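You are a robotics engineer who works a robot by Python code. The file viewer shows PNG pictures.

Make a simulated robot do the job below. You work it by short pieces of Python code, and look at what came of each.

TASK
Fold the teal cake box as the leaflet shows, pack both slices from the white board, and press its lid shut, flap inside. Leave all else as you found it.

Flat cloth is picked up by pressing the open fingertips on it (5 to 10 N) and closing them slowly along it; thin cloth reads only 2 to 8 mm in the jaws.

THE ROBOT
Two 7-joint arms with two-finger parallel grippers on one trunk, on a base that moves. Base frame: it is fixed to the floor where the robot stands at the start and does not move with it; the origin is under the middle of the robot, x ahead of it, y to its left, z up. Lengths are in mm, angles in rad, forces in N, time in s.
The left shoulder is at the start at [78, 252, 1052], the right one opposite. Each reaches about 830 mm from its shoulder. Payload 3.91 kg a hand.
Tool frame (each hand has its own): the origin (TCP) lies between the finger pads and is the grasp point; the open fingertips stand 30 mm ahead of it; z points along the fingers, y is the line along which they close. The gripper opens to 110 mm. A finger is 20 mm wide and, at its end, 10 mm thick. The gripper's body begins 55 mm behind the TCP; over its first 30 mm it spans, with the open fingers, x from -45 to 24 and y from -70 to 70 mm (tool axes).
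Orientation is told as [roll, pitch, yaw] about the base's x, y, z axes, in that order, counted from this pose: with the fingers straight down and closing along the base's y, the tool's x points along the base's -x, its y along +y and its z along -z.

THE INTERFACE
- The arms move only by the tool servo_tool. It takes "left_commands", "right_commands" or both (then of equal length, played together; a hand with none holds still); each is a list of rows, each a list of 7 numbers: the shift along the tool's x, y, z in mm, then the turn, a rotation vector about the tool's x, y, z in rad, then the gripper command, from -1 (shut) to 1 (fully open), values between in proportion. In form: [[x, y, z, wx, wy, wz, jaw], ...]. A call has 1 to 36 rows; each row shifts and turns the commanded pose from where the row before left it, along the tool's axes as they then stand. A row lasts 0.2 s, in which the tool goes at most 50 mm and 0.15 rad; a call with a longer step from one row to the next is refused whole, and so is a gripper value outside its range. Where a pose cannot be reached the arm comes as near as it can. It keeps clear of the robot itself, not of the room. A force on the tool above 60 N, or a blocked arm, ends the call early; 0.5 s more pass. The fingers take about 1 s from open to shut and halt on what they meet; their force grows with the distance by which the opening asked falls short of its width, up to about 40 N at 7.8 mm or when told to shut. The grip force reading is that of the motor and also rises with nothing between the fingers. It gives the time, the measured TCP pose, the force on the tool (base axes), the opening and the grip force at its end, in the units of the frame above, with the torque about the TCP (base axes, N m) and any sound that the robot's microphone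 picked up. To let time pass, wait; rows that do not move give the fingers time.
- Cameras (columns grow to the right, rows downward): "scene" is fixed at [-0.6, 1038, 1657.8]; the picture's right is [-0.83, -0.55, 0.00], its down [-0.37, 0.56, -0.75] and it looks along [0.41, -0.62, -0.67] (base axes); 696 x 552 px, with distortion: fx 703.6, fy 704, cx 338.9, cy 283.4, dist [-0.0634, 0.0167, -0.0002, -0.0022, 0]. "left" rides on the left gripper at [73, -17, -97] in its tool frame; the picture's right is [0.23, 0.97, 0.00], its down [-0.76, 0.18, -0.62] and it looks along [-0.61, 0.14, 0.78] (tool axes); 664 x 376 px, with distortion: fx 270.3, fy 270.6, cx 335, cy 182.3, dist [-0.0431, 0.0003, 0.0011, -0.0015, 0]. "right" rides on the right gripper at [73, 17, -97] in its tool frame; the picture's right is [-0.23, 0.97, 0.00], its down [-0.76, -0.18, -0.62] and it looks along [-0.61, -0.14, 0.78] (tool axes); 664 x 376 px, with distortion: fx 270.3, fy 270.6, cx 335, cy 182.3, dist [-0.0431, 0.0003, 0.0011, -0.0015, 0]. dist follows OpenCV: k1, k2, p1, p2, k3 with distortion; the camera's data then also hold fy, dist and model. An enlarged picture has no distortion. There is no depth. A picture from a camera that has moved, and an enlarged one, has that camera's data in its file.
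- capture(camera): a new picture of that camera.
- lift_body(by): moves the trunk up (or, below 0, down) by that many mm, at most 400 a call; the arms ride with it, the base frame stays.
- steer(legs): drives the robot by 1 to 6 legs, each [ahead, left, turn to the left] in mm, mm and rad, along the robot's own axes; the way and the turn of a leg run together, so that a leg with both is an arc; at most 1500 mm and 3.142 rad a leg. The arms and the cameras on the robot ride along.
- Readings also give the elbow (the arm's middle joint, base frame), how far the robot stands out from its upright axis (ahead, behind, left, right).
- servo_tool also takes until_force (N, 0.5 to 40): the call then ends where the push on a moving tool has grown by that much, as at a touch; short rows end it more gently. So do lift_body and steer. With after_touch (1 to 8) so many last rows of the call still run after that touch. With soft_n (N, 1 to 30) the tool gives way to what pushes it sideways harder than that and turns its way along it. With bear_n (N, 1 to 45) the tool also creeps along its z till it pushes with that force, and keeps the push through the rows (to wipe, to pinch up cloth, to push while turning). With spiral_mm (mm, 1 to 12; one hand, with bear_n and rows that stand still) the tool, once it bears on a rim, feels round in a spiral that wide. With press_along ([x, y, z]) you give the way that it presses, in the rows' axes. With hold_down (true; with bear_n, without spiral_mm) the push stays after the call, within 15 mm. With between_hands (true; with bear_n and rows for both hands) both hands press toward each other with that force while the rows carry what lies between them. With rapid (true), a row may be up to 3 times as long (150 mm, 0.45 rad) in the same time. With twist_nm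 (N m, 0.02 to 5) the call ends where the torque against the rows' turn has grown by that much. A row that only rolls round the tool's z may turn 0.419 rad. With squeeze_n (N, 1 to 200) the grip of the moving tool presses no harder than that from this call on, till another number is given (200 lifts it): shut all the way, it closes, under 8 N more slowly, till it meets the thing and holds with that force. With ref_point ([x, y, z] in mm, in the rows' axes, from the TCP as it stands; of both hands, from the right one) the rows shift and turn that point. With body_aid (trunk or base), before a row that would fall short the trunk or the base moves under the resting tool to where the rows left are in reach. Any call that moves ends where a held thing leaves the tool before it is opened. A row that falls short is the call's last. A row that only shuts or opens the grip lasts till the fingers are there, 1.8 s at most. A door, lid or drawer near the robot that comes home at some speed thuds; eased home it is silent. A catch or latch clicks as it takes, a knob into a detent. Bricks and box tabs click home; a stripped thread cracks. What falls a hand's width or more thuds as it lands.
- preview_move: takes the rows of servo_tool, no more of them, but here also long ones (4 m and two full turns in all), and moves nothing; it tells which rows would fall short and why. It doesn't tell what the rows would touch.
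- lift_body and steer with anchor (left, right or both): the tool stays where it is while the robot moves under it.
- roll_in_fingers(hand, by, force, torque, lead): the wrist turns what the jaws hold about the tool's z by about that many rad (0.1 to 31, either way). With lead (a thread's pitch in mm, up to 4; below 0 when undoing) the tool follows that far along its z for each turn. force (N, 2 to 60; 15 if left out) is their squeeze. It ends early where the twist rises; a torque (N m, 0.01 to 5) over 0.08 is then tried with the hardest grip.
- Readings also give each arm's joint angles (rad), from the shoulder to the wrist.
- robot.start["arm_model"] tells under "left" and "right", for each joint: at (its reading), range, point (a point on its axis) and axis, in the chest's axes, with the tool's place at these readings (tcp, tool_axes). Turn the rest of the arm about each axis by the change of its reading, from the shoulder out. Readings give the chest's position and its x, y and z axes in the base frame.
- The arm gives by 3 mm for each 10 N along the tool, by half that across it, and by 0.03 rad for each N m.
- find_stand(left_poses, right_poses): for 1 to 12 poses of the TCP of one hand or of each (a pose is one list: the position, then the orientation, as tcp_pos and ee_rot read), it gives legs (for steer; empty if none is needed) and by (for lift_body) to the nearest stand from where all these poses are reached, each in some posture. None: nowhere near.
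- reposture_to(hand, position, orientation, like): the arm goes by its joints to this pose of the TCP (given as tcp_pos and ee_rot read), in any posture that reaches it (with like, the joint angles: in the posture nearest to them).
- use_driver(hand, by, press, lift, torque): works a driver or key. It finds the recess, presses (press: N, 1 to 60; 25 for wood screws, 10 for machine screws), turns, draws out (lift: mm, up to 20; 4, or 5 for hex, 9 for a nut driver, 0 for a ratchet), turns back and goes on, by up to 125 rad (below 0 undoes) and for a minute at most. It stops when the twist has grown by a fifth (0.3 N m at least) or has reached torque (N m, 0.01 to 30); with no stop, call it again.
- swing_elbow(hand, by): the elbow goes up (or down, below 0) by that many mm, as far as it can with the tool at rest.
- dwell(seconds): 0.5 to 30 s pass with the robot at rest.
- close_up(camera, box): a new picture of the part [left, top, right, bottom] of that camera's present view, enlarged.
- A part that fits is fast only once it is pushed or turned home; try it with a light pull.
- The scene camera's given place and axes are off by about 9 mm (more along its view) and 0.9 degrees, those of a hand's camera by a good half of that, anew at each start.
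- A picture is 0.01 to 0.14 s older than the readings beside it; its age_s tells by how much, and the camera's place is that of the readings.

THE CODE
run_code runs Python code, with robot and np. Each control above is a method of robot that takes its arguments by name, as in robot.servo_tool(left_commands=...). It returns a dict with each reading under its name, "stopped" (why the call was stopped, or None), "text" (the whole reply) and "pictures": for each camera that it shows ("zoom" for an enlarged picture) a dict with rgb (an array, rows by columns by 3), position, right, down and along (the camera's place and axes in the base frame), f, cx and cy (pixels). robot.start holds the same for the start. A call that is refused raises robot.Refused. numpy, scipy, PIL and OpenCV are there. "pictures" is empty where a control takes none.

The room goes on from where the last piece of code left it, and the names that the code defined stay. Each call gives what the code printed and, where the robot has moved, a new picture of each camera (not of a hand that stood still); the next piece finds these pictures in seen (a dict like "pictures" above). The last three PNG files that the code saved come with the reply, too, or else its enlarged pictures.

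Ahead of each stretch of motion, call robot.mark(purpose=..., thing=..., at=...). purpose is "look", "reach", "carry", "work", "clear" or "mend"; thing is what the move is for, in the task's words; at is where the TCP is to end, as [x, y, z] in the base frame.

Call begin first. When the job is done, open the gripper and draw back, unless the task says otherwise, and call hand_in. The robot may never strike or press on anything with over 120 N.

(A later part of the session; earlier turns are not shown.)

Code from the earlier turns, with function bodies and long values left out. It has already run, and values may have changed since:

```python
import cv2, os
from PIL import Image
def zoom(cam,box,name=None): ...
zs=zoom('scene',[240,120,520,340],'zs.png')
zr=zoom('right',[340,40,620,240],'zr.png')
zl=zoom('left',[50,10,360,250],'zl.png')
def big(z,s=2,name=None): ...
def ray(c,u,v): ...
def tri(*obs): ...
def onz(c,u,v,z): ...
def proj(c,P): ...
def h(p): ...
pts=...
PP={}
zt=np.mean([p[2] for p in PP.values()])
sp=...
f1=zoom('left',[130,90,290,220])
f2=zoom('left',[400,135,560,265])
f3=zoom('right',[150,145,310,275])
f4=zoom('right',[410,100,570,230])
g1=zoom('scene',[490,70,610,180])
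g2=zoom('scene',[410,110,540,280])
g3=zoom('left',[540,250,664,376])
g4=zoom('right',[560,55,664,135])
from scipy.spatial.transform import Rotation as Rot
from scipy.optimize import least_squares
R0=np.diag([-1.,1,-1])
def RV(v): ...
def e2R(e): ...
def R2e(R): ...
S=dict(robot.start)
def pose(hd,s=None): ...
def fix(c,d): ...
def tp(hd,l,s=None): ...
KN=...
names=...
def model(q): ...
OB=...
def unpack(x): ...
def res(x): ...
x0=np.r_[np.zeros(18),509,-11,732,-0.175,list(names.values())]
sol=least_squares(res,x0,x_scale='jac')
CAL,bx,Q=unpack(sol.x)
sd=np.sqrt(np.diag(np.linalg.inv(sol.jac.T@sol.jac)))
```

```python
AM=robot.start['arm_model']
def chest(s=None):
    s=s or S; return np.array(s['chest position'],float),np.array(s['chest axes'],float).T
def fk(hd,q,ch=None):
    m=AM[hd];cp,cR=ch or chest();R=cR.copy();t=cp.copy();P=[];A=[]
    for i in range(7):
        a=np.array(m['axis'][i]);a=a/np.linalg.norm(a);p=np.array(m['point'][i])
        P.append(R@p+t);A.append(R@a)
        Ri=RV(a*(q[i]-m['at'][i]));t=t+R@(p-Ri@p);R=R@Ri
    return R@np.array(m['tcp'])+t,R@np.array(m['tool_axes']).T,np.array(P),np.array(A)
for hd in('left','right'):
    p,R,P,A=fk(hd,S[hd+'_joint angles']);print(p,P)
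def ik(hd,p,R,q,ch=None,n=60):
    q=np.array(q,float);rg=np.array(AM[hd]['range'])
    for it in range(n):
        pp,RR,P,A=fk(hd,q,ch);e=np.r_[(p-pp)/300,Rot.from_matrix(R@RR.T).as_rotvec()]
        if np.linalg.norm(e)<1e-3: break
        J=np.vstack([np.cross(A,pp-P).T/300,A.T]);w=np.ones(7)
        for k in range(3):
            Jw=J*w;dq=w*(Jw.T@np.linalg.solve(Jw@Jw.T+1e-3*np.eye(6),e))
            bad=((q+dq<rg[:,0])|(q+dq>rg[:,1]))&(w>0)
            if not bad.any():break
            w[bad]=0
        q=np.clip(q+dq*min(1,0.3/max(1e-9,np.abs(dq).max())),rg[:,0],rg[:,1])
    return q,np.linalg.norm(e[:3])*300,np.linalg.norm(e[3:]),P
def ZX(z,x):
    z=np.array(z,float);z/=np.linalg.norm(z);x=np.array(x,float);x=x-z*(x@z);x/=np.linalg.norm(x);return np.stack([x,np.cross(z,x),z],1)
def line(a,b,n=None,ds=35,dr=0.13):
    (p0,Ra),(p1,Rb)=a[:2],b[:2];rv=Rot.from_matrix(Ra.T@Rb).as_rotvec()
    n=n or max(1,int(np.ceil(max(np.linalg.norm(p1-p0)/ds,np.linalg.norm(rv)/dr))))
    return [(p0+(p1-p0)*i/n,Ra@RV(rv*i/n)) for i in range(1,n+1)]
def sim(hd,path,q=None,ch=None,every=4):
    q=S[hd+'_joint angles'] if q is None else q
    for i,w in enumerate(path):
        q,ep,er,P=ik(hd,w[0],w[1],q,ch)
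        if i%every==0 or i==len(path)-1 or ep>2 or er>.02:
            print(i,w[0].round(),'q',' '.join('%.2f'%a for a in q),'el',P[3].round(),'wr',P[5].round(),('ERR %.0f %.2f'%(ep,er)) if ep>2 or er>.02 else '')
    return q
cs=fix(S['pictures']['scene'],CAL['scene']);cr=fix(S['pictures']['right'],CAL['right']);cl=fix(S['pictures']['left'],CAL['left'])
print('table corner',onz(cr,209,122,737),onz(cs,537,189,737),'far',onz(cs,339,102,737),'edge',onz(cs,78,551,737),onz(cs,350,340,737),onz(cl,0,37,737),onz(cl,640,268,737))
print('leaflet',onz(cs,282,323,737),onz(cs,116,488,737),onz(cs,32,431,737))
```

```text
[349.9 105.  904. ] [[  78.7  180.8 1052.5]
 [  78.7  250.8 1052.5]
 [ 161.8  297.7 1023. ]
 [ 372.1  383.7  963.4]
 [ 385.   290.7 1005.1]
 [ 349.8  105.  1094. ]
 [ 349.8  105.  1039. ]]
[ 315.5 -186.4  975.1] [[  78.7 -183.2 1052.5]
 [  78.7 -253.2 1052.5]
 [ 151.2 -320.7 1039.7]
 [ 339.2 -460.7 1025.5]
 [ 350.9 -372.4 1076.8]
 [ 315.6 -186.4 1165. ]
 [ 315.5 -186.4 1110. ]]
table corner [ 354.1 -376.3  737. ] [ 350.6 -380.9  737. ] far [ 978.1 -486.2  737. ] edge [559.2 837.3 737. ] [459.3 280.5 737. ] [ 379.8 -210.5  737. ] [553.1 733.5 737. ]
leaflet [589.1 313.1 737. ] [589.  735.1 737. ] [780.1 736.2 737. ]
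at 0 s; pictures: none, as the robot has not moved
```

```python
class Fr:
    def __init__(s,o,yaw): s.o=np.array(o,float);s.yaw=yaw;s.R=RV([0,0,yaw])
    def p(s,*l): return s.o+s.R@np.array(l,float).ravel()
    def w(s,l,R): return (s.p(l),s.R@R)
    def inv(s,P): return (np.array(P)-s.o)@s.R
TB=Fr([416,0,737],np.radians(-9.65))
B=Fr(bx[:3],bx[3])
B2=Fr(B.p(-120,0,0),B.yaw)
def arc(w,c,ax,a0,a1,step=7):
    n=max(1,int(np.ceil(abs(a1-a0)/step)));o=[];ax=np.array(ax,float);c=np.array(c,float)
    for i in range(1,n+1):
        Rr=RV(ax*np.radians(a0+(a1-a0)*i/n));o.append((c+Rr@(w[0]-c),Rr@w[1]))
    return o
def earpose(sg,a,e,gu=-30,gd=50,cam=-1,skew=0):
    # sg=+1 left, -1 right; a side angle, e ear angle (deg); TCP gd from side crease
    p=np.array([gu,sg*gd,0.]);sk=np.radians(skew);R=ZX([np.sin(sk),-sg*np.cos(sk),0],[cam,0,0])
    Re=RV([0,np.radians(e),0]);Ra=RV([sg*np.radians(a),0,0])
    return np.array([0,sg*Q['W'],0])+Ra@Re@p,Ra@Re@R
for back,up in((0,0),(120,0),(120,60)):
    cp,cR=chest();ch=(cp+[-back,0,up],cR)
    for hd,sg in(('right',-1),('left',1)):
        print('---',hd,back,up)
        pre=B2.w(*earpose(sg,0,0,gd=115))
        path=line(pose(hd),pre,n=15)+line(pre,B2.w(*earpose(sg,0,0)),n=2)+[B2.w(*earpose(sg,a,0)) for a in np.linspace(0,120,16)]+[B2.w(*earpose(sg,a,0)) for a in np.linspace(120,90,8)]+[B2.w(*earpose(sg,90,a)) for a in np.linspace(0,120,16)]
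        sim(hd,path,ch=ch,every=8)
```

```text
-0.76 0.84 el [ 128. -581. 1010.] wr [ 311. -335.  974.] ERR 8 0.02
8 [ 317. -192.  834.] q 1.02 1.50 -0.88 2.49 1.87 -0.59 0.66 el [ 117. -583. 1017.] wr [ 299. -345.  946.] 
16 [ 327. -133.  740.] q 0.53 0.99 -0.75 2.04 2.64 -0.65 -0.50 el [  93. -521.  853.] wr [ 299. -321.  740.] 
24 [ 330. -111.  782.] q 1.60 1.01 -1.46 2.49 1.09 -0.99 1.62 el [ 254. -519.  949.] wr [ 314. -216.  939.] 
32 [338. -59. 784.] q 1.91 0.14 -1.68 1.94 1.52 -2.00 2.02 el [ 402. -268.  971.] wr [352.  35. 948.] 
40 [334. -83. 790.] q 1.84 0.51 -1.54 2.31 1.29 -1.66 1.93 el [ 370. -389.  962.] wr [334. -83. 980.] 
48 [351. -61. 790.] q 1.76 0.43 -1.45 2.21 1.26 -1.74 2.86 el [ 372. -366.  938.] wr [351. -61. 980.] 
50 [359. -58. 790.] q 1.69 0.45 -1.37 2.15 1.24 -1.75 2.98 el [ 362. -373.  922.] wr [376. -69. 974.] ERR 15 0.06
51 [363. -58. 790.] q 1.63 0.48 -1.30 2.11 1.21 -1.75 2.98 el [ 351. -380.  906.] wr [394. -81. 967.] ERR 30 0.11
52 [367. -58. 790.] q 1.55 0.50 -1.22 2.07 1.17 -1.75 2.98 el [ 338. -387.  889.] wr [409. -94. 957.] ERR 45 0.17
53 [372. -59. 790.] q 1.45 0.51 -1.12 2.04 1.11 -1.75 2.98 el [ 320. -391.  867.] wr [ 420. -110.  945.] ERR 59 0.22
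54 [376. -60. 790.] q 1.32 0.51 -1.00 2.04 1.02 -1.75 2.98 el [ 296. -393.  841.] wr [ 424. -127.  930.] ERR 74 0.28
55 [379. -62. 790.] q 1.14 0.48 -0.85 2.05 0.88 -1.75 2.98 el [ 260. -387.  806.] wr [ 417. -142.  911.] ERR 87 0.33
56 [383. -64. 790.] q 0.90 0.38 -0.68 2.11 0.63 -1.75 2.98 el [ 203. -361.  762.] wr [ 390. -149.  886.] ERR 97 0.37
--- left 0 0
0 [351. 114. 893.] q 1.73 0.58 -1.03 2.36 -1.62 1.92 -1.47 el [352. 412. 948.] wr [ 352.  134. 1082.] 
8 [367. 171. 806.] q 0.97 1.11 -0.67 2.21 -1.29 1.04 -2.54 el [164. 540. 908.] wr [384. 324. 917.] 
14 [379. 213. 740.] q 0.54 0.32 0.14 1.72 -1.22 1.79 -2.95 el [ 98. 361. 737.] wr [403. 397. 755.] ERR 13 0.04
16 [369. 149. 740.] q 0.53 0.07 0.19 1.76 -1.44 1.89 -2.97 el [ 95. 279. 720.] wr [397. 337. 740.] 
24 [366. 127. 782.] q 0.77 0.32 -0.25 2.28 -2.04 1.99 -2.38 el [170. 348. 746.] wr [382. 232. 939.] 
32 [358.  75. 784.] q 1.97 0.18 -1.75 2.02 -1.74 1.98 -1.41 el [405. 281. 988.] wr [344. -19. 948.] 
40 [362.  99. 790.] q 1.89 0.58 -1.57 2.26 -1.82 1.60 -1.62 el [364. 408. 978.] wr [362.  99. 980.] 
48 [371.  73. 790.] q 1.82 0.49 -1.49 2.18 -1.85 1.67 -0.65 el [371. 381. 956.] wr [371.  73. 980.] 
56 [402.  67. 790.] q 1.74 0.45 -1.38 2.07 -1.89 1.75 0.36 el [368. 371. 935.] wr [402.  67. 980.] 
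--- right 120 0
0 [ 316. -186.  960.] q 1.88 0.74 -0.93 2.10 1.65 -1.96 1.33 el [ 217. -459. 1001.] wr [ 314. -206. 1149.] 
8 [ 317. -192.  834.] q 1.07 1.08 -0.64 2.11 1.82 -1.00 0.70 el [  62. -539.  914.] wr [ 299. -345.  946.] 
16 [ 327. -133.  740.] q 0.71 0.67 -0.52 1.71 2.28 -0.93 -0.10 el [  22. -449.  789.] wr [ 299. -321.  740.] 
24 [ 330. -111.  782.] q 1.43 0.81 -1.07 2.08 1.31 -1.18 1.24 el [ 155. -477.  900.] wr [ 314. -216.  939.] 
32 [338. -59. 784.] q 2.00 0.12 -1.71 1.55 1.45 -1.93 1.61 el [ 289. -262. 1001.] wr [352.  35. 948.] 
40 [334. -83. 790.] q 1.93 0.49 -1.54 1.91 1.37 -1.57 1.57 el [ 260. -383.  988.] wr [334. -83. 980.] 
48 [351. -61. 790.] q 1.88 0.41 -1.48 1.81 1.34 -1.62 2.51 el [ 266. -357.  973.] wr [351. -61. 980.] 
52 [367. -58. 790.] q 1.83 0.38 -1.40 1.68 1.32 -1.64 2.89 el [ 265. -350.  960.] wr [386. -67. 976.] ERR 16 0.06
53 [372. -59. 790.] q 1.80 0.37 -1.35 1.59 1.31 -1.64 2.89 el [ 263. -348.  952.] wr [409. -77. 970.] ERR 32 0.12
54 [376. -60. 790.] q 1.78 0.36 -1.31 1.50 1.31 -1.64 2.89 el [ 262. -343.  944.] wr [432. -86. 964.] ERR 49 0.18
55 [379. -62. 790.] q 1.76 0.33 -1.26 1.39 1.29 -1.64 2.89 el [ 262. -335.  938.] wr [455. -95. 956.] ERR 67 0.24
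56 [383. -64. 790.] q 1.75 0.29 -1.23 1.26 1.29 -1.64 2.89 el [ 264. -322.  936.] wr [ 480. -101.  949.] ERR 85 0.29
--- left 120 0
0 [351. 114. 893.] q 1.78 0.53 -1.04 1.94 -1.72 1.89 -1.85 el [245. 397. 961.] wr [ 352.  134. 1082.] 
8 [367. 171. 806.] q 1.21 0.81 -0.68 1.77 -1.31 1.30 -2.63 el [121. 479. 871.] wr [384. 324. 917.] 
13 [377. 206. 751.] q 0.90 0.34 0.00 1.39 -1.34 1.77 -2.96 el [ 88. 361. 765.] wr [395. 389. 784.] ERR 12 0.04
14 [379. 213. 740.] q 0.88 0.33 0.02 1.35 -1.27 1.77 -2.96 el [ 84. 358. 762.] wr [390. 394. 767.] ERR 25 0.09
15 [374. 181. 740.] q 0.87 0.25 0.03 1.38 -1.34 1.77 -2.96 el [ 83. 334. 753.] wr [390. 365. 762.] ERR 19 0.07
16 [369. 149. 740.] q 0.86 0.17 0.04 1.41 -1.41 1.77 -2.96 el [ 81. 309. 747.] wr [388. 335. 758.] ERR 15 0.05
17 [369. 149. 740.] q 0.86 0.17 0.04 1.41 -1.41 1.77 -2.96 el [ 81. 309. 747.] wr [388. 335. 758.] ERR 15 0.05
18 [369. 148. 747.] q 0.87 0.22 -0.02 1.43 -1.46 1.75 -2.96 el [ 89. 271. 745.] wr [390. 334. 767.] ERR 9 0.05
24 [366. 127. 782.] q 1.09 0.36 -0.38 1.83 -1.98 1.85 -2.51 el [140. 356. 792.] wr [382. 232. 939.] 
32 [358.  75. 784.] q 1.94 0.18 -1.64 1.64 -1.92 1.99 -1.84 el [284. 282. 983.] wr [344. -19. 948.] 
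40 [362.  99. 790.] q 1.84 0.51 -1.41 1.84 -1.83 1.64 -1.99 el [251. 387. 965.] wr [362. 100. 980.] 
48 [371.  73. 790.] q 1.79 0.41 -1.34 1.76 -1.88 1.71 -1.03 el [257. 358. 948.] wr [371.  73. 980.] 
56 [402.  67. 790.] q 1.73 0.34 -1.23 1.62 -1.96 1.77 -0.03 el [258. 336. 931.] wr [402.  67. 980.] 
--- right 120 60
0 [ 316. -186.  960.] q 1.73 0.76 -0.95 2.14 1.51 -1.89 1.28 el [ 202. -465. 1025.] wr [ 314. -206. 1149.] 
8 [ 317. -192.  834.] q 0.99 1.05 -0.70 2.03 1.78 -0.94 0.57 el [  54. -532.  954.] wr [ 299. -345.  946.] 
16 [ 327. -133.  740.] q 0.71 0.59 -0.55 1.50 2.31 -1.02 -0.27 el [  24. -426.  834.] wr [ 299. -321.  740.] 
24 [ 330. -111.  782.] q 1.33 0.80 -1.13 2.00 1.24 -1.07 1.16 el [ 142. -472.  939.] wr [ 314. -216.  939.] 
32 [338. -59. 784.] q 1.80 0.11 -1.64 1.47 1.23 -1.96 1.55 el [ 273. -259.  999.] wr [352.  35. 948.] 
40 [334. -83. 790.] q 1.72 0.47 -1.47 1.85 1.18 -1.58 1.51 el [ 242. -378.  987.] wr [334. -83. 980.] 
48 [351. -61. 790.] q 1.64 0.38 -1.35 1.75 1.11 -1.67 2.42 el [ 242. -349.  963.] wr [351. -61. 980.] 
55 [379. -62. 790.] q 1.26 0.14 -0.78 1.61 0.62 -1.96 2.96 el [ 186. -280.  869.] wr [386. -68. 971.] ERR 13 0.04
56 [383. -64. 790.] q 1.19 0.07 -0.66 1.58 0.47 -1.96 2.96 el [ 171. -259.  854.] wr [392. -73. 961.] ERR 24 0.06
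--- left 120 60
0 [351. 114. 893.] q 1.68 0.55 -1.10 1.94 -1.83 1.80 -1.89 el [231. 403. 992.] wr [ 352.  134. 1082.] 
8 [367. 171. 806.] q 1.17 0.80 -0.77 1.67 -1.32 1.22 -2.77 el [115. 474. 919.] wr [384. 324. 917.] 
11 [373. 192. 773.] q 0.89 0.40 -0.13 1.43 -1.47 1.66 -2.98 el [ 82. 376. 828.] wr [390. 367. 843.] ERR 10 0.04
12 [375. 199. 762.] q 0.87 0.39 -0.11 1.40 -1.40 1.66 -2.98 el [ 77. 374. 825.] wr [386. 374. 828.] ERR 23 0.09
13 [377. 206. 751.] q 0.85 0.39 -0.10 1.37 -1.33 1.66 -2.98 el [ 73. 374. 824.] wr [382. 382. 814.] ERR 37 0.14
14 [379. 213. 740.] q 0.84 0.39 -0.09 1.34 -1.25 1.66 -2.98 el [ 69. 374. 822.] wr [377. 389. 800.] ERR 50 0.18
15 [374. 181. 740.] q 0.85 0.39 -0.14 1.34 -1.24 1.66 -2.98 el [ 73. 373. 823.] wr [381. 371. 801.] ERR 49 0.17
16 [369. 149. 740.] q 0.87 0.39 -0.20 1.35 -1.23 1.66 -2.98 el [ 78. 371. 824.] wr [385. 355. 802.] ERR 53 0.17
17 [369. 149. 740.] q 0.87 0.39 -0.20 1.35 -1.23 1.66 -2.98 el [ 78. 371. 824.] wr [385. 355. 802.] ERR 53 0.17
18 [369. 148. 747.] q 0.83 0.24 -0.07 1.41 -1.50 1.66 -2.98 el [ 71. 327. 807.] wr [380. 324. 806.] ERR 28 0.11
19 [369. 147. 754.] q 0.88 0.38 -0.26 1.45 -1.45 1.54 -2.98 el [ 81. 367. 824.] wr [386. 321. 827.] ERR 17 0.07
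20 [368. 145. 761.] q 0.91 0.42 -0.32 1.47 -1.51 1.52 -2.98 el [ 84. 349. 819.] wr [390. 317. 838.] ERR 3 0.03
24 [366. 127. 782.] q 1.09 0.48 -0.57 1.75 -1.93 1.60 -2.57 el [129. 391. 861.] wr [382. 232. 939.] 
32 [358.  75. 784.] q 1.74 0.17 -1.57 1.56 -2.14 1.99 -1.92 el [265. 277. 983.] wr [344. -19. 948.] 
40 [362.  99. 790.] q 1.64 0.48 -1.34 1.78 -2.00 1.64 -2.06 el [232. 380. 970.] wr [362. 100. 980.] 
48 [371.  73. 790.] q 1.56 0.37 -1.22 1.70 -2.10 1.74 -1.13 el [231. 346. 944.] wr [371.  73. 980.] 
56 [402.  67. 790.] q 1.48 0.27 -1.04 1.56 -2.24 1.82 -0.17 el [226. 313. 921.] wr [402.  67. 980.]
at 0 s; pictures: none, as the robot has not moved
```

```python
JAW={'left':110.,'right':110.}
def rows(hd,path,start=None):
    p,R=start or pose(hd);o=[];j=JAW[hd]
    for w in path:
        if len(w)>2 and w[2] is not None:j=w[2]
        o.append([*map(float,R.T@(w[0]-p)),*map(float,Rot.from_matrix(R.T@w[1]).as_rotvec()),float(np.clip(j/55-1,-1,1))]);p,R=w[0],w[1]
    return o,j
def jaw(path,j0,j1=None):
    j1=j0 if j1 is None else j1;n=len(path)
    return [(w[0],w[1],j0+(j1-j0)*(i+1)/n) for i,w in enumerate(path)]
def show(r,hands=('left','right')):
    print('t',r.get('clock'),'stopped',r.get('stopped'),{k:v for k,v in r.items() if k not in robot.start and k!='pictures'})
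    for hd in hands:
        if hd+'_tcp_pos' in r: print(' ',hd,r[hd+'_tcp_pos'],'box',B.inv(r[hd+'_tcp_pos']),'F',r[hd+'_force'],'T',r[hd+'_wrist_torque'],'w',r[hd+'_gripper_width'],r[hd+'_finger_force'],'q',np.round(r[hd+'_joint angles'],2).tolist(),'el',r[hd+'_elbow'])
def upd(r,hands=('left','right')):
    S.update({k:v for k,v in r.items() if k!='pictures'});show(r,hands);return r
def mk(L,Rr):
    a={};j={}
    if L: a['left_commands'],j['left']=rows('left',L)
    if Rr: a['right_commands'],j['right']=rows('right',Rr)
    n=max(len(v) for v in a.values())
    for v in a.values():
        while len(v)<n: v.append([0,0,0,0,0,0,v[-1][6]])
    return a,j
def go(L=None,R=None,**k):
    a,j=mk(L,R);r=robot.servo_tool(**a,**k);JAW.update(j);upd(r)
    for hd,P in(('left',L),('right',R)):
        if P: p,Rm=pose(hd);print('  err',hd,p-P[-1][0],'%.3f'%Rot.from_matrix(Rm.T@P[-1][1]).magnitude())
    return r
def prev(L=None,R=None):
    a,j=mk(L,R);print(robot.preview_move(**a)['text'])
from scipy.interpolate import CubicSpline,PchipInterpolator
from scipy.spatial.transform import Slerp
def smooth(ws,n=None,ds=38,dr=0.125):
    P=np.array([w[0] for w in ws]);Rs=Rot.from_matrix([w[1] for w in ws])
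    c=[max(np.linalg.norm(P[i+1]-P[i])/ds,(Rs[i].inv()*Rs[i+1]).magnitude()/dr,1e-3) for i in range(len(ws)-1)]
    t=np.r_[0,np.cumsum(c)];n=n or int(np.ceil(t[-1]*1.05));tt=np.linspace(0,t[-1],n+1)[1:];tt[-1]=t[-1]
    f=PchipInterpolator(t,P);s=Slerp(t,Rs)
    return [(f(a),s(a).as_matrix()) for a in tt]
lam=np.radians(25);RLh=ZX([0,-np.sin(lam),-np.cos(lam)],[0,-1,0])
Lh=B.w([85,30,31.4+15],RLh)
Rpre=B2.w(*earpose(-1,0,0,gd=125))
PL=jaw(smooth([pose('left'),(B.p(30,55,110),line(pose('left'),Lh,n=10)[6][1]),Lh],n=15),110,55)
PR=jaw(smooth([pose('right'),(np.array([335,-240,850.]),line(pose('right'),Rpre,n=2)[0][1]),Rpre],n=15),110,30)
prev(PL,PR)
q=sim('left',PL+line(Lh,B2.w([85,30,31.4],RLh)));q=sim('right',PR)
prev(R=PR[1::2]+[PR[-1]]+[B2.w(*earpose(-1,a,0)) for a in (0,20,40,60,80,100,110,120,100,87)]+[B2.w(*earpose(-1,87,a)) for a in (20,40,60,70,80,90,100,110,120)])
```

```text
right hand would fall short: row 3, 5 (row 3: joint 4 at its end (1 is at the shoulder); short by 20.0 mm and 0.105 rad; another posture of the arm reaches the last pose; with body_aid the robot looks for a place from which the rows are in reach)
0 [371. 100. 904.] q 1.80 0.49 -1.07 2.24 -1.59 1.99 -1.37 el [372. 384. 962.] wr [ 375.  105. 1093.] 
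4 [449.  74. 889.] q 1.77 0.43 -1.05 1.92 -1.67 1.90 -1.28 el [376. 366. 953.] wr [ 466.   98. 1077.] 
8 [513.  46. 862.] q 1.74 0.35 -1.04 1.63 -1.74 1.78 -1.13 el [381. 339. 940.] wr [ 535.   93. 1045.] 
12 [565.  18. 820.] q 1.69 0.25 -1.02 1.38 -1.81 1.61 -0.94 el [380. 309. 921.] wr [582.  87. 996.] 
16 [526.  12. 779.] q 1.54 0.32 -1.02 1.57 -1.88 1.52 -0.68 el [355. 330. 882.] wr [537.  91. 951.] 
18 [466.  21. 772.] q 1.45 0.41 -1.04 1.82 -1.92 1.52 -0.55 el [332. 360. 863.] wr [478. 100. 944.] 
0 [ 320. -198.  958.] q 1.85 0.86 -0.84 2.50 1.86 -1.92 1.64 el [ 308. -491. 1004.] wr [ 319. -218. 1147.] 
1 [ 324. -209.  940.] q 1.73 0.98 -0.78 2.50 1.81 -1.80 1.49 el [ 272. -519.  990.] wr [ 328. -248. 1128.] ERR 5 0.01
2 [ 328. -219.  923.] q 1.59 1.11 -0.72 2.50 1.77 -1.65 1.35 el [ 230. -543.  985.] wr [ 333. -278. 1105.] ERR 7 0.01
3 [ 331. -227.  906.] q 1.43 1.25 -0.67 2.50 1.76 -1.47 1.20 el [ 188. -563.  990.] wr [ 332. -305. 1080.] ERR 6 0.01
4 [ 333. -233.  890.] q 1.28 1.39 -0.65 2.51 1.76 -1.25 1.08 el [ 148. -577. 1008.] wr [ 324. -328. 1054.] 
8 [ 334. -239.  827.] q 0.95 1.59 -0.83 2.37 2.19 -0.62 0.30 el [ 103. -586. 1046.] wr [ 317. -392.  938.] 
12 [ 325. -224.  768.] q 0.49 1.37 -0.67 2.12 2.80 -0.67 -0.54 el [  95. -576.  967.] wr [ 300. -408.  808.] 
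14 [ 316. -207.  740.] q 0.35 1.13 -0.57 1.98 2.80 -0.84 -0.64 el [  69. -548.  895.] wr [ 288. -395.  740.] 
right hand would fall short: row 1, 2, 3, 16, 17, 23, 24, 25, 26, 27 (row 1: joint 4 at its end (1 is at the shoulder); short by 7.0 mm and 0.035 rad; another posture of the arm reaches the last pose; with body_aid the robot looks for a place from which the rows are in reach)
at 0 s; pictures: scene
```

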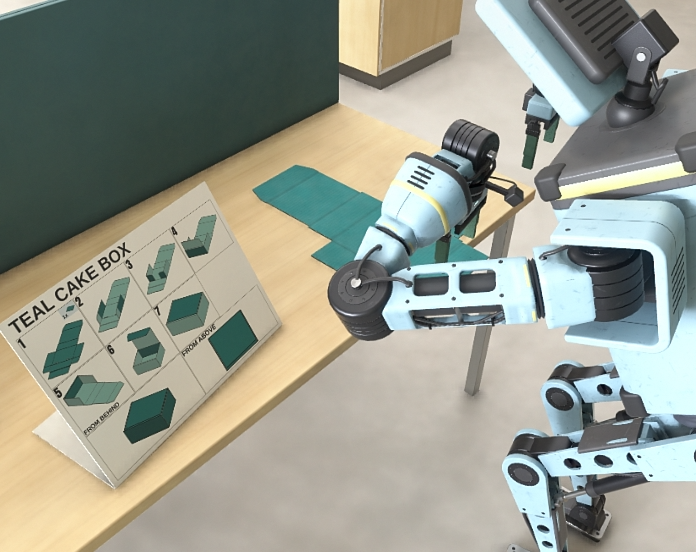

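```python
def shift(path,back,left,turn):
    Rz=RV([0,0,-turn]);return [(Rz@(w[0]-np.array([-back,left,0])),Rz@w[1]) for w in path]
def pv(L=None,R=None):
    a,j=mk(L,R);t=robot.preview_move(**a)['text'];return t[:150]
for back,left,turn in((80,0,0),(80,0,-.15),(80,40,-.15),(80,70,-.15)):
  for sk in (0,15):
    for hd,sg in(('right',-1),('left',1)):
        E=lambda a,e,gd=50:B2.w(*earpose(sg,a,e,gd=gd,skew=sk))
        path=shift([E(0,0,125),E(0,0)]+[E(a,0) for a in (30,60,90,100,110,120,100,87)]+[E(87,a) for a in (20,40,50,60,70,80,90)],back,left,turn)
        print(back,left,turn,sk,pv(**{'L' if sg>0 else 'R':path}))
  print('   hold',pv(L=shift([Lh],back,left,turn)))
```

```text
80 0 0 0 every row is in reach
80 0 0 0 left hand would fall short: row 1 (row 1: joint 6, 7 at its end (1 is at the shoulder); short by 8.0 mm and 0.052 rad; another posture of the arm reac
80 0 0 15 right hand would fall short: row 1, 8, 9 (row 1: joint 4 at its end (1 is at the shoulder); short by 219.0 mm and 1.431 rad; another posture of the ar
80 0 0 15 every row is in reach
   hold every row is in reach
80 0 -0.15 0 right hand would fall short: row 8, 9 (row 8: the arm would meet the other arm; short by 9.0 mm and 0.192 rad; another posture of the arm reaches the 
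80 0 -0.15 0 every row is in reach
80 0 -0.15 15 right hand would fall short: row 6, 7, 8, 9, 12, 13, 14, 15, 16, 17 (row 6: the arm would meet the other arm; short by 5.0 mm and 0.105 rad; another p
80 0 -0.15 15 every row is in reach
   hold every row is in reach
80 40 -0.15 0 every row is in reach
80 40 -0.15 0 every row is in reach
80 40 -0.15 15 right hand would fall short: row 7, 8, 9 (row 7: the arm would meet the other arm; short by 5.0 mm and 0.087 rad; another posture of the arm reaches t
80 40 -0.15 15 every row is in reach
   hold every row is in reach
80 70 -0.15 0 every row is in reach
80 70 -0.15 0 every row is in reach
80 70 -0.15 15 right hand would fall short: row 8 (row 8: the arm would meet the other arm; short by 6.0 mm and 0.122 rad; another posture of the arm reaches the las
80 70 -0.15 15 every row is in reach
   hold every row is in reach
at 0 s; pictures: scene
```

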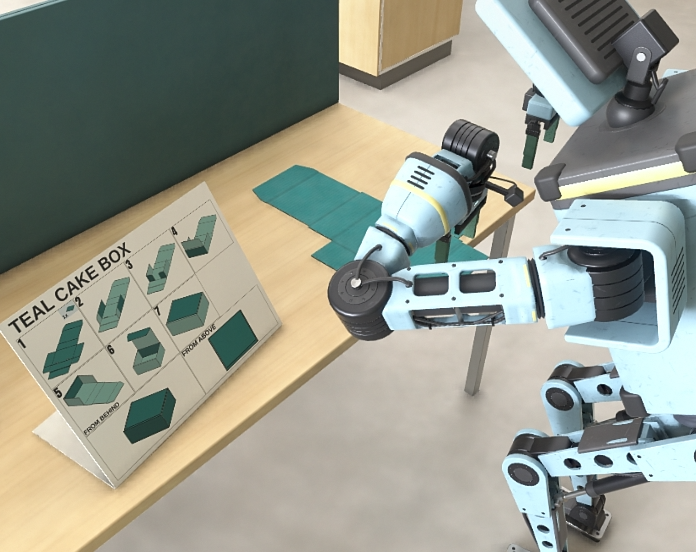

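```python
robot.mark(purpose='reach',thing='teal cake box',at=[float(a) for a in Lh[0]])
r=upd(robot.steer(legs=[[-85,53,-0.165]]));print(r['robot x, y, heading'],r['chest position'],r['chest axes'],r['stands out'])
```

```text
t 1.5 stopped None {}
  left [279.9, 106.1, 904.2] box [-231.9   86.9  163.8] F [0.2, -0.3, 0.6] T [0.01, 0.01, -0.02] w 109.9 0.1 q [1.8, 0.49, -1.08, 2.32, -1.58, 2.01, -1.38] el [346.4, 379.6, 966.0]
  right [198.6, -174.2, 973.9] box [-270.8 -202.3  233.5] F [-0.1, -0.5, -0.7] T [0.0, 0.03, 0.01] w 110.1 0.0 q [1.97, 0.74, -0.91, 2.46, 1.93, -2.01, 1.76] el [176.7, -449.5, 1026.8]
[-80.3, 56.7, -0.162] [-21.7, 48.1, 1063.0] [[0.8292, -0.1376, -0.5418], [0.1636, 0.9865, -0.0002], [0.5345, -0.0885, 0.8405]] [435.0, 314.0, 458.0, 536.0]
at 2 s; pictures: scene, right, left
```

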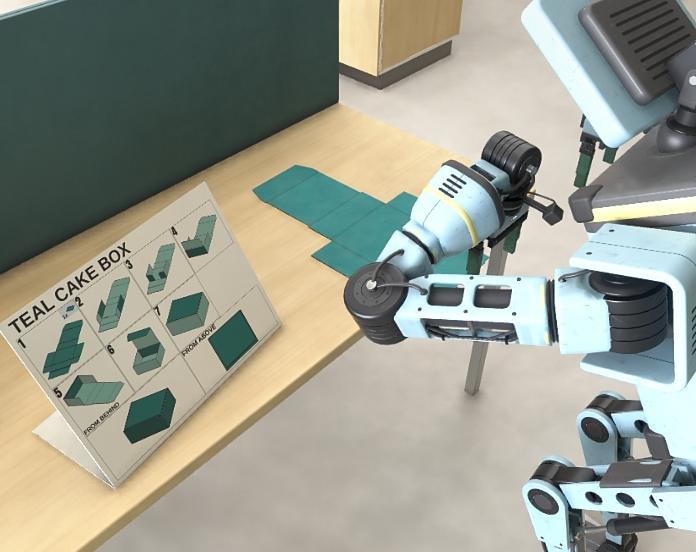

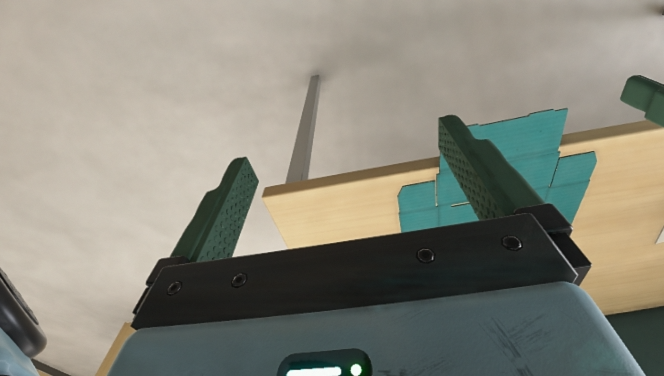

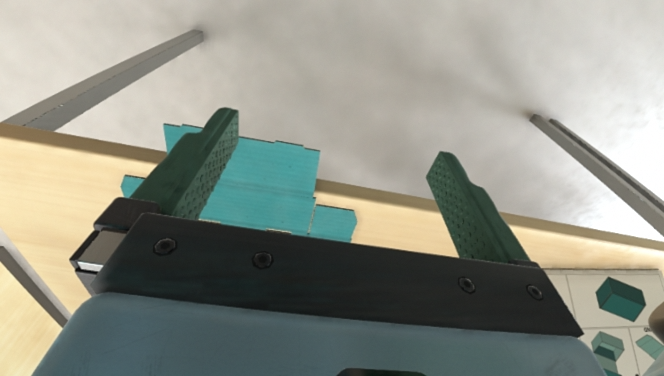

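```python
zr2=zoom('right',[380,90,620,240]);zl2=zoom('left',[110,100,370,250]);zs2=zoom('scene',[240,140,500,300])
PL=jaw(smooth([pose('left'),(B.p(20,55,110),line(pose('left'),Lh,n=10)[6][1]),Lh],n=15),110,55)
PR=jaw(smooth([pose('right'),(np.array([285,-215,850.]),line(pose('right'),Rpre,n=2)[0][1]),Rpre],n=15),110,30)
t=pv(PL,PR);print(t)
if 'every row' in t: r=go(PL,PR)
```

```text
every row is in reach
t 5.0 stopped None {"left joints allow a turn about the tool's z of": [1.92, -4.014], "right joints allow a turn about the tool's z of": [3.491, -3.142]}
  left [586.4, 3.5, 784.2] box [86.4 30.8 43.8] F [0.1, 0.0, 1.0] T [0.0, -0.01, -0.01] w 55.4 0.0 q [1.85, 0.19, -1.23, 0.84, -1.61, 1.34, -0.99] el [358.4, 276.5, 963.8]
  right [315.6, -210.0, 742.3] box [-149.8 -220.4    1.9] F [0.2, -0.3, -0.1] T [0.01, 0.0, -0.01] w 30.1 0.1 q [0.87, 0.88, -0.72, 1.57, 2.58, -1.15, -0.29] el [1.5, -458.3, 840.9]
  err left [ 1.5  0.6 -2.6] 0.009
  err right [-0.3 -2.9  1.9] 0.004
at 5 s; pictures: scene, right, left, 050_zoom.png, 051_zoom.png, 052_zoom.png
```

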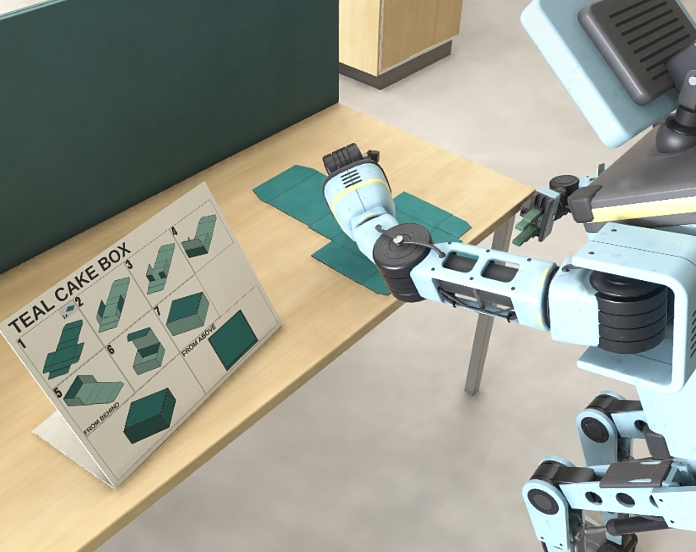

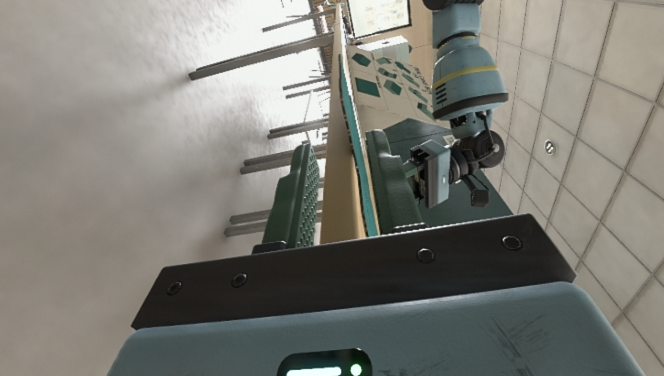

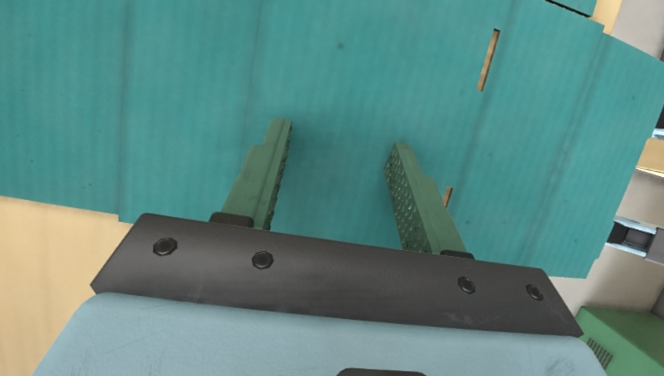

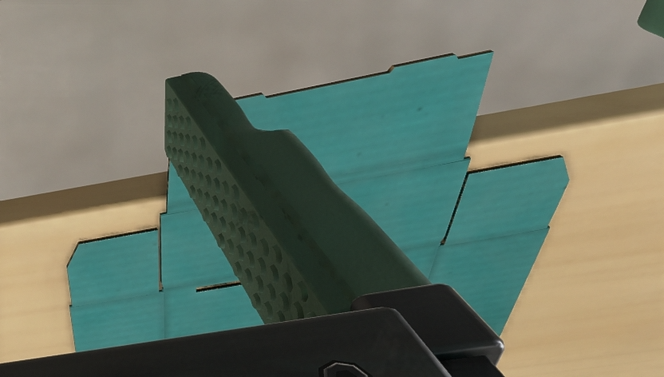

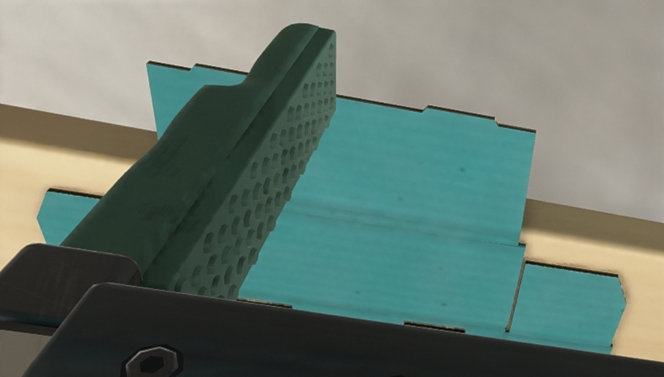

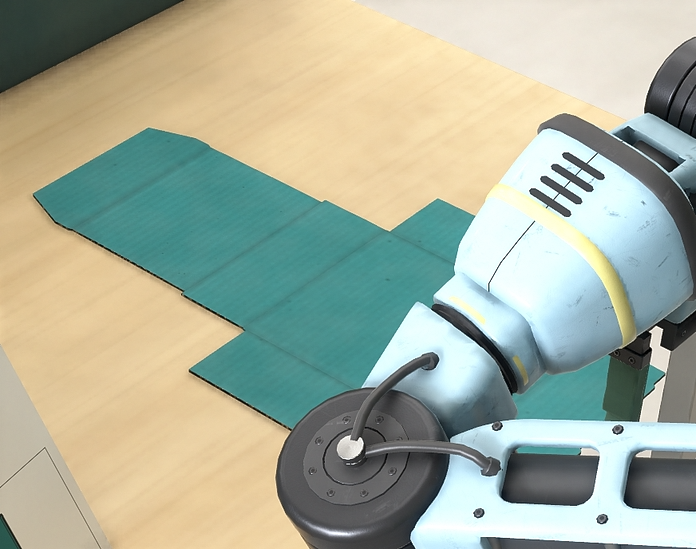

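```python
cl3=seen['left'];cr3=seen['right']
zl3=zoom('left',[400,0,664,150]);zl3b=zoom('left',[400,150,664,300]);zr3=zoom('right',[280,40,420,250]);zs3=zoom('scene',[370,170,520,290])
Image.fromarray(np.vstack([np.hstack([zl3['rgb'],zl3b['rgb']]),np.hstack([zr3['rgb'],zs3['rgb'][:377,:664]])])).save('a.png')
p,R=pose('left')
r=go(L=line((p,R),(p+[0,0,-24],Lh[1]),n=12),until_force=3)
```

```text
t 7.2 stopped stopped in row 9 (left hand): the force on the tool changed by as much as was asked; the commanded pose now lies on the row's line, as far along as the tool got {"left joints allow a turn about the tool's z of": [1.92, -4.014], 'stopped in row 9 (left hand)': "the force on the tool changed by as much as was asked; the commanded pose now lies on the row's line, as far along as the tool got"}
  left [584.7, 1.2, 773.8] box [85.1 28.3 33.4] F [-0.2, 0.5, 0.3] T [0.0, 0.0, -0.01] w 55.4 0.0 q [1.83, 0.19, -1.23, 0.85, -1.62, 1.32, -0.99] el [356.7, 274.8, 958.3]
  right [315.1, -208.9, 741.3] box [-150.5 -219.4    0.9] F [0.0, 0.0, -0.5] T [-0.02, 0.02, 0.03] w 30.1 0.1 q [0.87, 0.88, -0.72, 1.57, 2.58, -1.15, -0.29] el [-1.0, -457.9, 842.7]
  err left [-1.7 -2.3 13.6] 0.003
at 7 s; pictures: scene, left, a.png
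```

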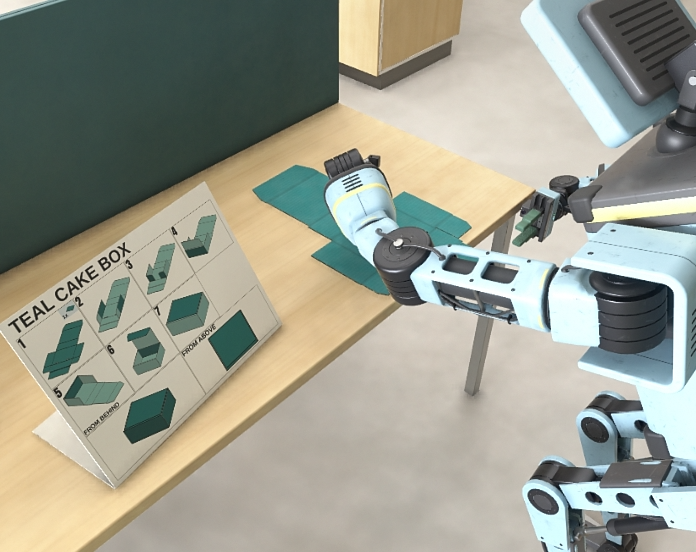

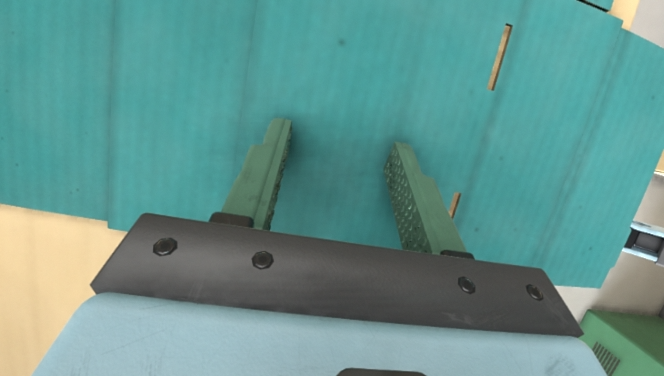

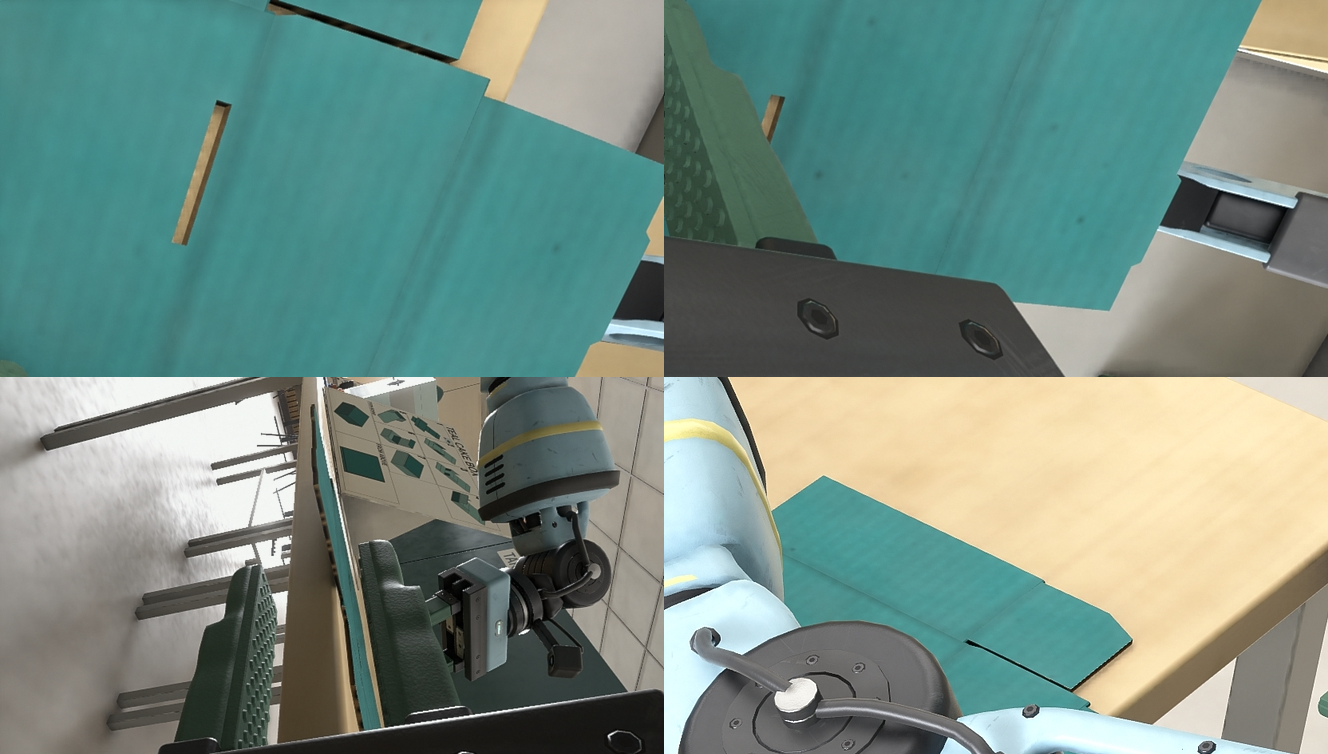

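```python
OB+=[('right',zr2,k,uv) for k,uv in dict(innerL=(493,52),tabL2=(453,54),tabL1=(394,67),tabR2=(261,94.5),frontL=(470,158),earL_i=(468,173),earL_o=(562,157),earL_ch=(568,182),sideL_f=(549.5,227),cornL=(443,244),cornR=(161,290),frontR=(160,214),earR_i=(157,230),earR_o=(79,243),earR_ch=(67,267),sideR_f=(69,306),slotR_o=(197,290.5)).items()]
OB+=[('left',zl2,k,uv) for k,uv in dict(innerR=(147,63),tabR1=(196,66),tabL1=(428,108),tabL2=(495,120),innerL=(536,131.5),frontL=(526,245),earL_i=(526,264),earL_o=(619,276),earL_ch=(626,302),earR_o=(48,191),earR_ch=(37,217),cornL=(508,331)).items()]
OB+=[('scene',zs2,k,uv) for k,uv in dict(sideR_b=(437,198),cornRb=(390,231),sideL_b=(189,370),cornLb=(245,330)).items()]
OB+=[('scene',zs3,k,(uv[0]-664,uv[1]-377)) for k,uv in dict(sideR_b=(823,475),sideR_f=(1045,580),earR_ch=(1108,611),earR_o=(1131,641),earR_i=(1073,688),cornR=(966,641.5),frontR=(1089,705)).items()]
OB+=[('left',zl3,'frontR',(490,79)),('left',zl3,'earR_i',(457,58)),('left',zl3,'cornR',(268,4)),('left',zl3,'slotR_o',(224,102)),('left',zl3b,'innerL',(1111-664,310)),('left',cl3,'backL',(118,221)),('left',cl3,'lidL_b',(118.5,214))]
def res2(x): return np.r_[res(x),(x[20]-742)/0.6]
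sol=least_squares(res2,sol.x,x_scale='jac',loss='soft_l1');CAL,bx,Q=unpack(sol.x)
sd=np.sqrt(np.diag(np.linalg.inv(sol.jac.T@sol.jac)))
with np.printoptions(precision=4): print(CAL,bx,sd[18:22],np.sqrt(np.mean(sol.fun**2)))
print({k:round(float(v),1) for k,v in Q.items()})
B=Fr(bx[:3],bx[3]);m=model(Q)
for n,c,k,uv in OB:
    e=proj(fix(c,CAL[n]),B.p(*m[k],0))[0]-uv
    if np.abs(e).max()>2: print(n,k,e)
for n,c,P,uv in KN: print(n,proj(fix(c,CAL[n]),P)[0]-uv)
c=fix(zl3,CAL['left'])
for nm,uv in dict(s1=(217,100),s2=(231,104),s3=(172,242),s4=(186,245),cr=(232,150),st1=(428,220),st2=(441,224)).items(): print(nm,B.inv(onz(c,*uv,bx[2])))
```

```text
{'left': array([-3.2285, -1.6482, -2.4069, -0.0022, -0.0055,  0.0103]), 'right': array([ -1.7702,  -2.8612, -11.2572,   0.0089,  -0.0069,   0.0008]), 'scene': array([-6.2156, -5.4996, -9.2466,  0.0029,  0.0164,  0.0102])} [496.6228 -15.0635 740.8261  -0.1574] [0.4383 0.2816 0.615  0.0014] 2.6287894332837927
{'W': 92.4, 'D': 137.1, 'Hs': 66.7, 'Hf': 71.2, 'Wi': 85.7, 'Li': 142.7, 'Le': 58.4, 'Wl': 87.3, 'Hb': 72.3, 'Ll': 133.5, 'Lf': 62.7, 'Wf': 72.5, 't1': 65.7, 't2': 35.2, 'tl': 3.0, 'ec': 16.6, 'su': 4.0, 'sv': 68.4, 'eg': 2.5, 'eo': -2.6}
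right earR_o [3.4 0.4]
left earR_o [2.9 1.7]
right earR_ch [-5.2 -2.2]
left earR_ch [-8.  -6.1]
right earL_ch [ 8.5 -4.6]
left earL_ch [6.6 0.1]
right sideL_f [ 2.1 -0.8]
right earL_o [-4.6  0.9]
right earL_ch [ 9.6 -7.3]
right earR_o [2.1 1.1]
right earR_ch [-7.6 -0.8]
left earL_o [-4.7 -0.1]
left earL_ch [ 9.1 -1.8]
left earR_o [ 4.8 -0. ]
left earR_ch [-10.3  -6.1]
scene earR_ch [11.4  0.9]
scene earR_i [-3.3  1.2]
scene frontR [ 0.3 -2.2]
left cornR [ 1.9 -2.5]
left [ 2.5 -3.2]
left [0.7 1.5]
left [ 2.3 -6.2]
left [1.7 0.2]
right [-1.   0.4]
right [2.4 3.9]
right [-6.8 -1.2]
right [-6.1 -1.1]
scene [-3.  -4.7]
scene [-3.5 -5. ]
scene [0.8 0.4]
scene [ 0.9 -1.2]
s1 [  6.  -68.5   0. ]
s2 [  1.7 -68.5   0. ]
s3 [  6.1 -31.4   0. ]
s4 [  1.7 -31.5   0. ]
cr [ -2.8 -57.9   0. ]
st1 [-69.5 -54.3   0. ]
st2 [-74.1 -54.2   0. ]
at 7 s; pictures: none, as the robot has not moved
```

```python
model0=model
names['ec2']=10;names['tipdz']=0
def model(q):
    o=model0(q)
    for s,n in((1,'L'),(-1,'R')): o['ear%s_o'%n]=(-q['Le'],s*(q['W']+q['Hs']-q['eo']-q['ec2']))
    return o
KN0=list(KN)
def res2(x):
    global KN
    KN=[(n,c,P+[0,0,x[-1]],uv) for n,c,P,uv in KN0]
    return np.r_[res(x),(x[20]-742)/0.6,x[-1]/1.0]
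sol=least_squares(res2,np.r_[sol.x,10,0],x_scale='jac',loss='soft_l1');CAL,bx,Q=unpack(sol.x)
with np.printoptions(precision=4): print(CAL,bx,np.sqrt(np.mean(sol.fun**2)))
print({k:round(float(v),1) for k,v in Q.items()})
B=Fr(bx[:3],bx[3]);m=model(Q)
for n,c,P,uv in KN: print(n,proj(fix(c,CAL[n]),P)[0]-uv)
c=fix(zl3,CAL['left'])
for nm,uv in dict(s1=(217,100),s2=(231,104),s3=(172,242),s4=(186,245),cr=(232,150),st1=(428,220),st2=(441,224),e1=(507,97),e2=(547,0)).items(): print(nm,B.inv(onz(c,*uv,bx[2]-(3 if nm[0]=='e' else 0))))
c=fix(zs3,CAL['scene'])
for uv in [(1135-664,700-377),(1325-664,550-377)]: print(B.inv(onz(c,*uv,bx[2]-3)))
# top view
def ortho(c,F,ur,vr,w=0,s=3):
    U,V=np.meshgrid(np.arange(ur[1],ur[0],-1/s),np.arange(vr[1],vr[0],-1/s),indexing='ij')
    P=F.o+np.stack([U.ravel(),V.ravel(),np.full(U.size,w)],1)@F.R.T
    uv=proj(c,P).reshape(*U.shape,2).astype(np.float32)
    return cv2.remap(c['rgb'],uv[...,0],uv[...,1],cv2.INTER_CUBIC)
im=ortho(fix(cl3,CAL['left']),B,(-150,230),(-28,-8),s=2)[...,1].astype(float).mean(1)
us=np.arange(230,-150,-.5);from scipy.ndimage import gaussian_filter1d as gf
d=gf(im,2)-gf(im,20)
from scipy.signal import find_peaks
print([(us[i],round(d[i],1)) for i in find_peaks(-d,height=1.5)[0]])
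for c,n,ur,vr in((zr,'right',(20,120),(-120,-70)),(zl,'left',(10,50),(72,120)),(zs3,'scene',(20,120),(-120,-70))):
    im=ortho(fix(c,CAL[n]),B,ur,vr,s=2)[...,1].astype(float).mean(0);d=gf(im,2)-gf(im,20);print('side crease',np.arange(vr[1],vr[0],-.5)[d.argmin()])
for c,n,ur,vr in((zr,'right',(-25,25),(-150,-100)),(zl,'left',(-25,25),(100,150)),(zs3,'scene',(-25,25),(-150,-100))):
    im=ortho(fix(c,CAL[n]),B,ur,vr,s=2)[...,1].astype(float).mean(1);d=gf(im,2)-gf(im,20);print('ear crease',np.arange(ur[1],ur[0],-.5)[d.argmin()])
```

```text
{'left': array([-3.249 , -1.5149, -2.3919, -0.0018, -0.0052,  0.0113]), 'right': array([ -1.239 ,  -2.5731, -11.8733,   0.0095,  -0.0084,   0.0001]), 'scene': array([ -7.2495,  -6.1935, -10.4319,   0.0024,   0.0171,   0.0102])} [496.4881 -15.0238 740.7565  -0.1582] 1.0471497101207583
{'W': 92.4, 'D': 137.2, 'Hs': 66.7, 'Hf': 71.2, 'Wi': 85.7, 'Li': 142.7, 'Le': 58.8, 'Wl': 87.4, 'Hb': 72.3, 'Ll': 133.6, 'Lf': 62.8, 'Wf': 72.5, 't1': 65.7, 't2': 35.2, 'tl': 2.9, 'ec': 20.1, 'su': 4.0, 'sv': 68.4, 'eg': 2.4, 'eo': 1.8, 'ec2': 10.4, 'tipdz': 0.2}
left [ 1.8 -3. ]
left [0.1 1.8]
left [ 2.4 -6.4]
left [1.7 0.1]
right [-1.4  0.2]
right [1.9 3.4]
right [-9.1 -0.9]
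right [-8.2 -1. ]
scene [-4.  -4.6]
scene [-4.5 -4.9]
scene [0.6 0.3]
scene [ 0.7 -1.3]
s1 [  5.9 -68.4   0. ]
s2 [  1.6 -68.5   0. ]
s3 [  6.1 -31.3   0. ]
s4 [  1.7 -31.5   0. ]
cr [ -2.8 -57.8   0. ]
st1 [-69.6 -54.2   0. ]
st2 [-74.3 -54.1   0. ]
e1 [-81.9 -91.4  -3. ]
e2 [ -81.9 -116.2   -3. ]
[ -84.1 -112.1   -3. ]
[ -87.6 -277.6   -3. ]
[(np.float64(225.0), np.float64(-1.7)), (np.float64(209.5), np.float64(-11.6)), (np.float64(170.0), np.float64(-2.0)), (np.float64(163.0), np.float64(-1.9)), (np.float64(141.5), np.float64(-7.9)), (np.float64(83.5), np.float64(-2.2)), (np.float64(76.0), np.float64(-1.8)), (np.float64(53.0), np.float64(-1.6)), (np.float64(-1.5), np.float64(-10.8)), (np.float64(-34.0), np.float64(-1.8)), (np.float64(-42.0), np.float64(-1.9)), (np.float64(-69.0), np.float64(-7.1)), (np.float64(-76.0), np.float64(-7.0)), (np.float64(-117.5), np.float64(-1.9)), (np.float64(-125.0), np.float64(-2.7)), (np.float64(-133.5), np.float64(-4.6)), (np.float64(-140.5), np.float64(-10.8))]
side crease -91.5
side crease 92.0
side crease -70.0
ear crease 2.5
ear crease 1.5
ear crease 2.0
at 7 s; pictures: none, as the robot has not moved
```

```python
p,R=pose('left');pL0=p.copy();d=B.R@np.array([-116.,0,0])
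fr=[0,0,0,.04,.14,.3,.5,.7,.86,.96,1,1]
robot.mark(purpose='work',thing='teal cake box',at=[float(a) for a in p+d])
r=go(L=[(p+d*f,R,55) for f in fr],bear_n=7,press_along=[float(a) for a in R.T@[0,0,-1]],hold_down=True)
```

```text
t 9.8 stopped None {'left_still pressing with': 7, "left joints allow a turn about the tool's z of": [2.443, -3.665]}
  left [473.1, 20.7, 774.3] box [-28.7  31.6  33.5] F [3.9, 0.4, 6.6] T [0.0, 0.08, -0.01] w 54.6 0.1 q [1.72, 0.48, -1.27, 1.55, -1.72, 1.28, -0.57] el [339.8, 372.0, 932.1]
  right [315.0, -208.9, 741.3] box [-148.7 -220.     0.5] F [-0.6, -0.7, 0.3] T [0.02, 0.0, 0.01] w 30.1 0.1 q [0.87, 0.88, -0.72, 1.57, 2.58, -1.15, -0.29] el [-1.0, -457.9, 842.7]
  err left [3.  1.2 0.5] 0.003
at 10 s; pictures: scene, left
```

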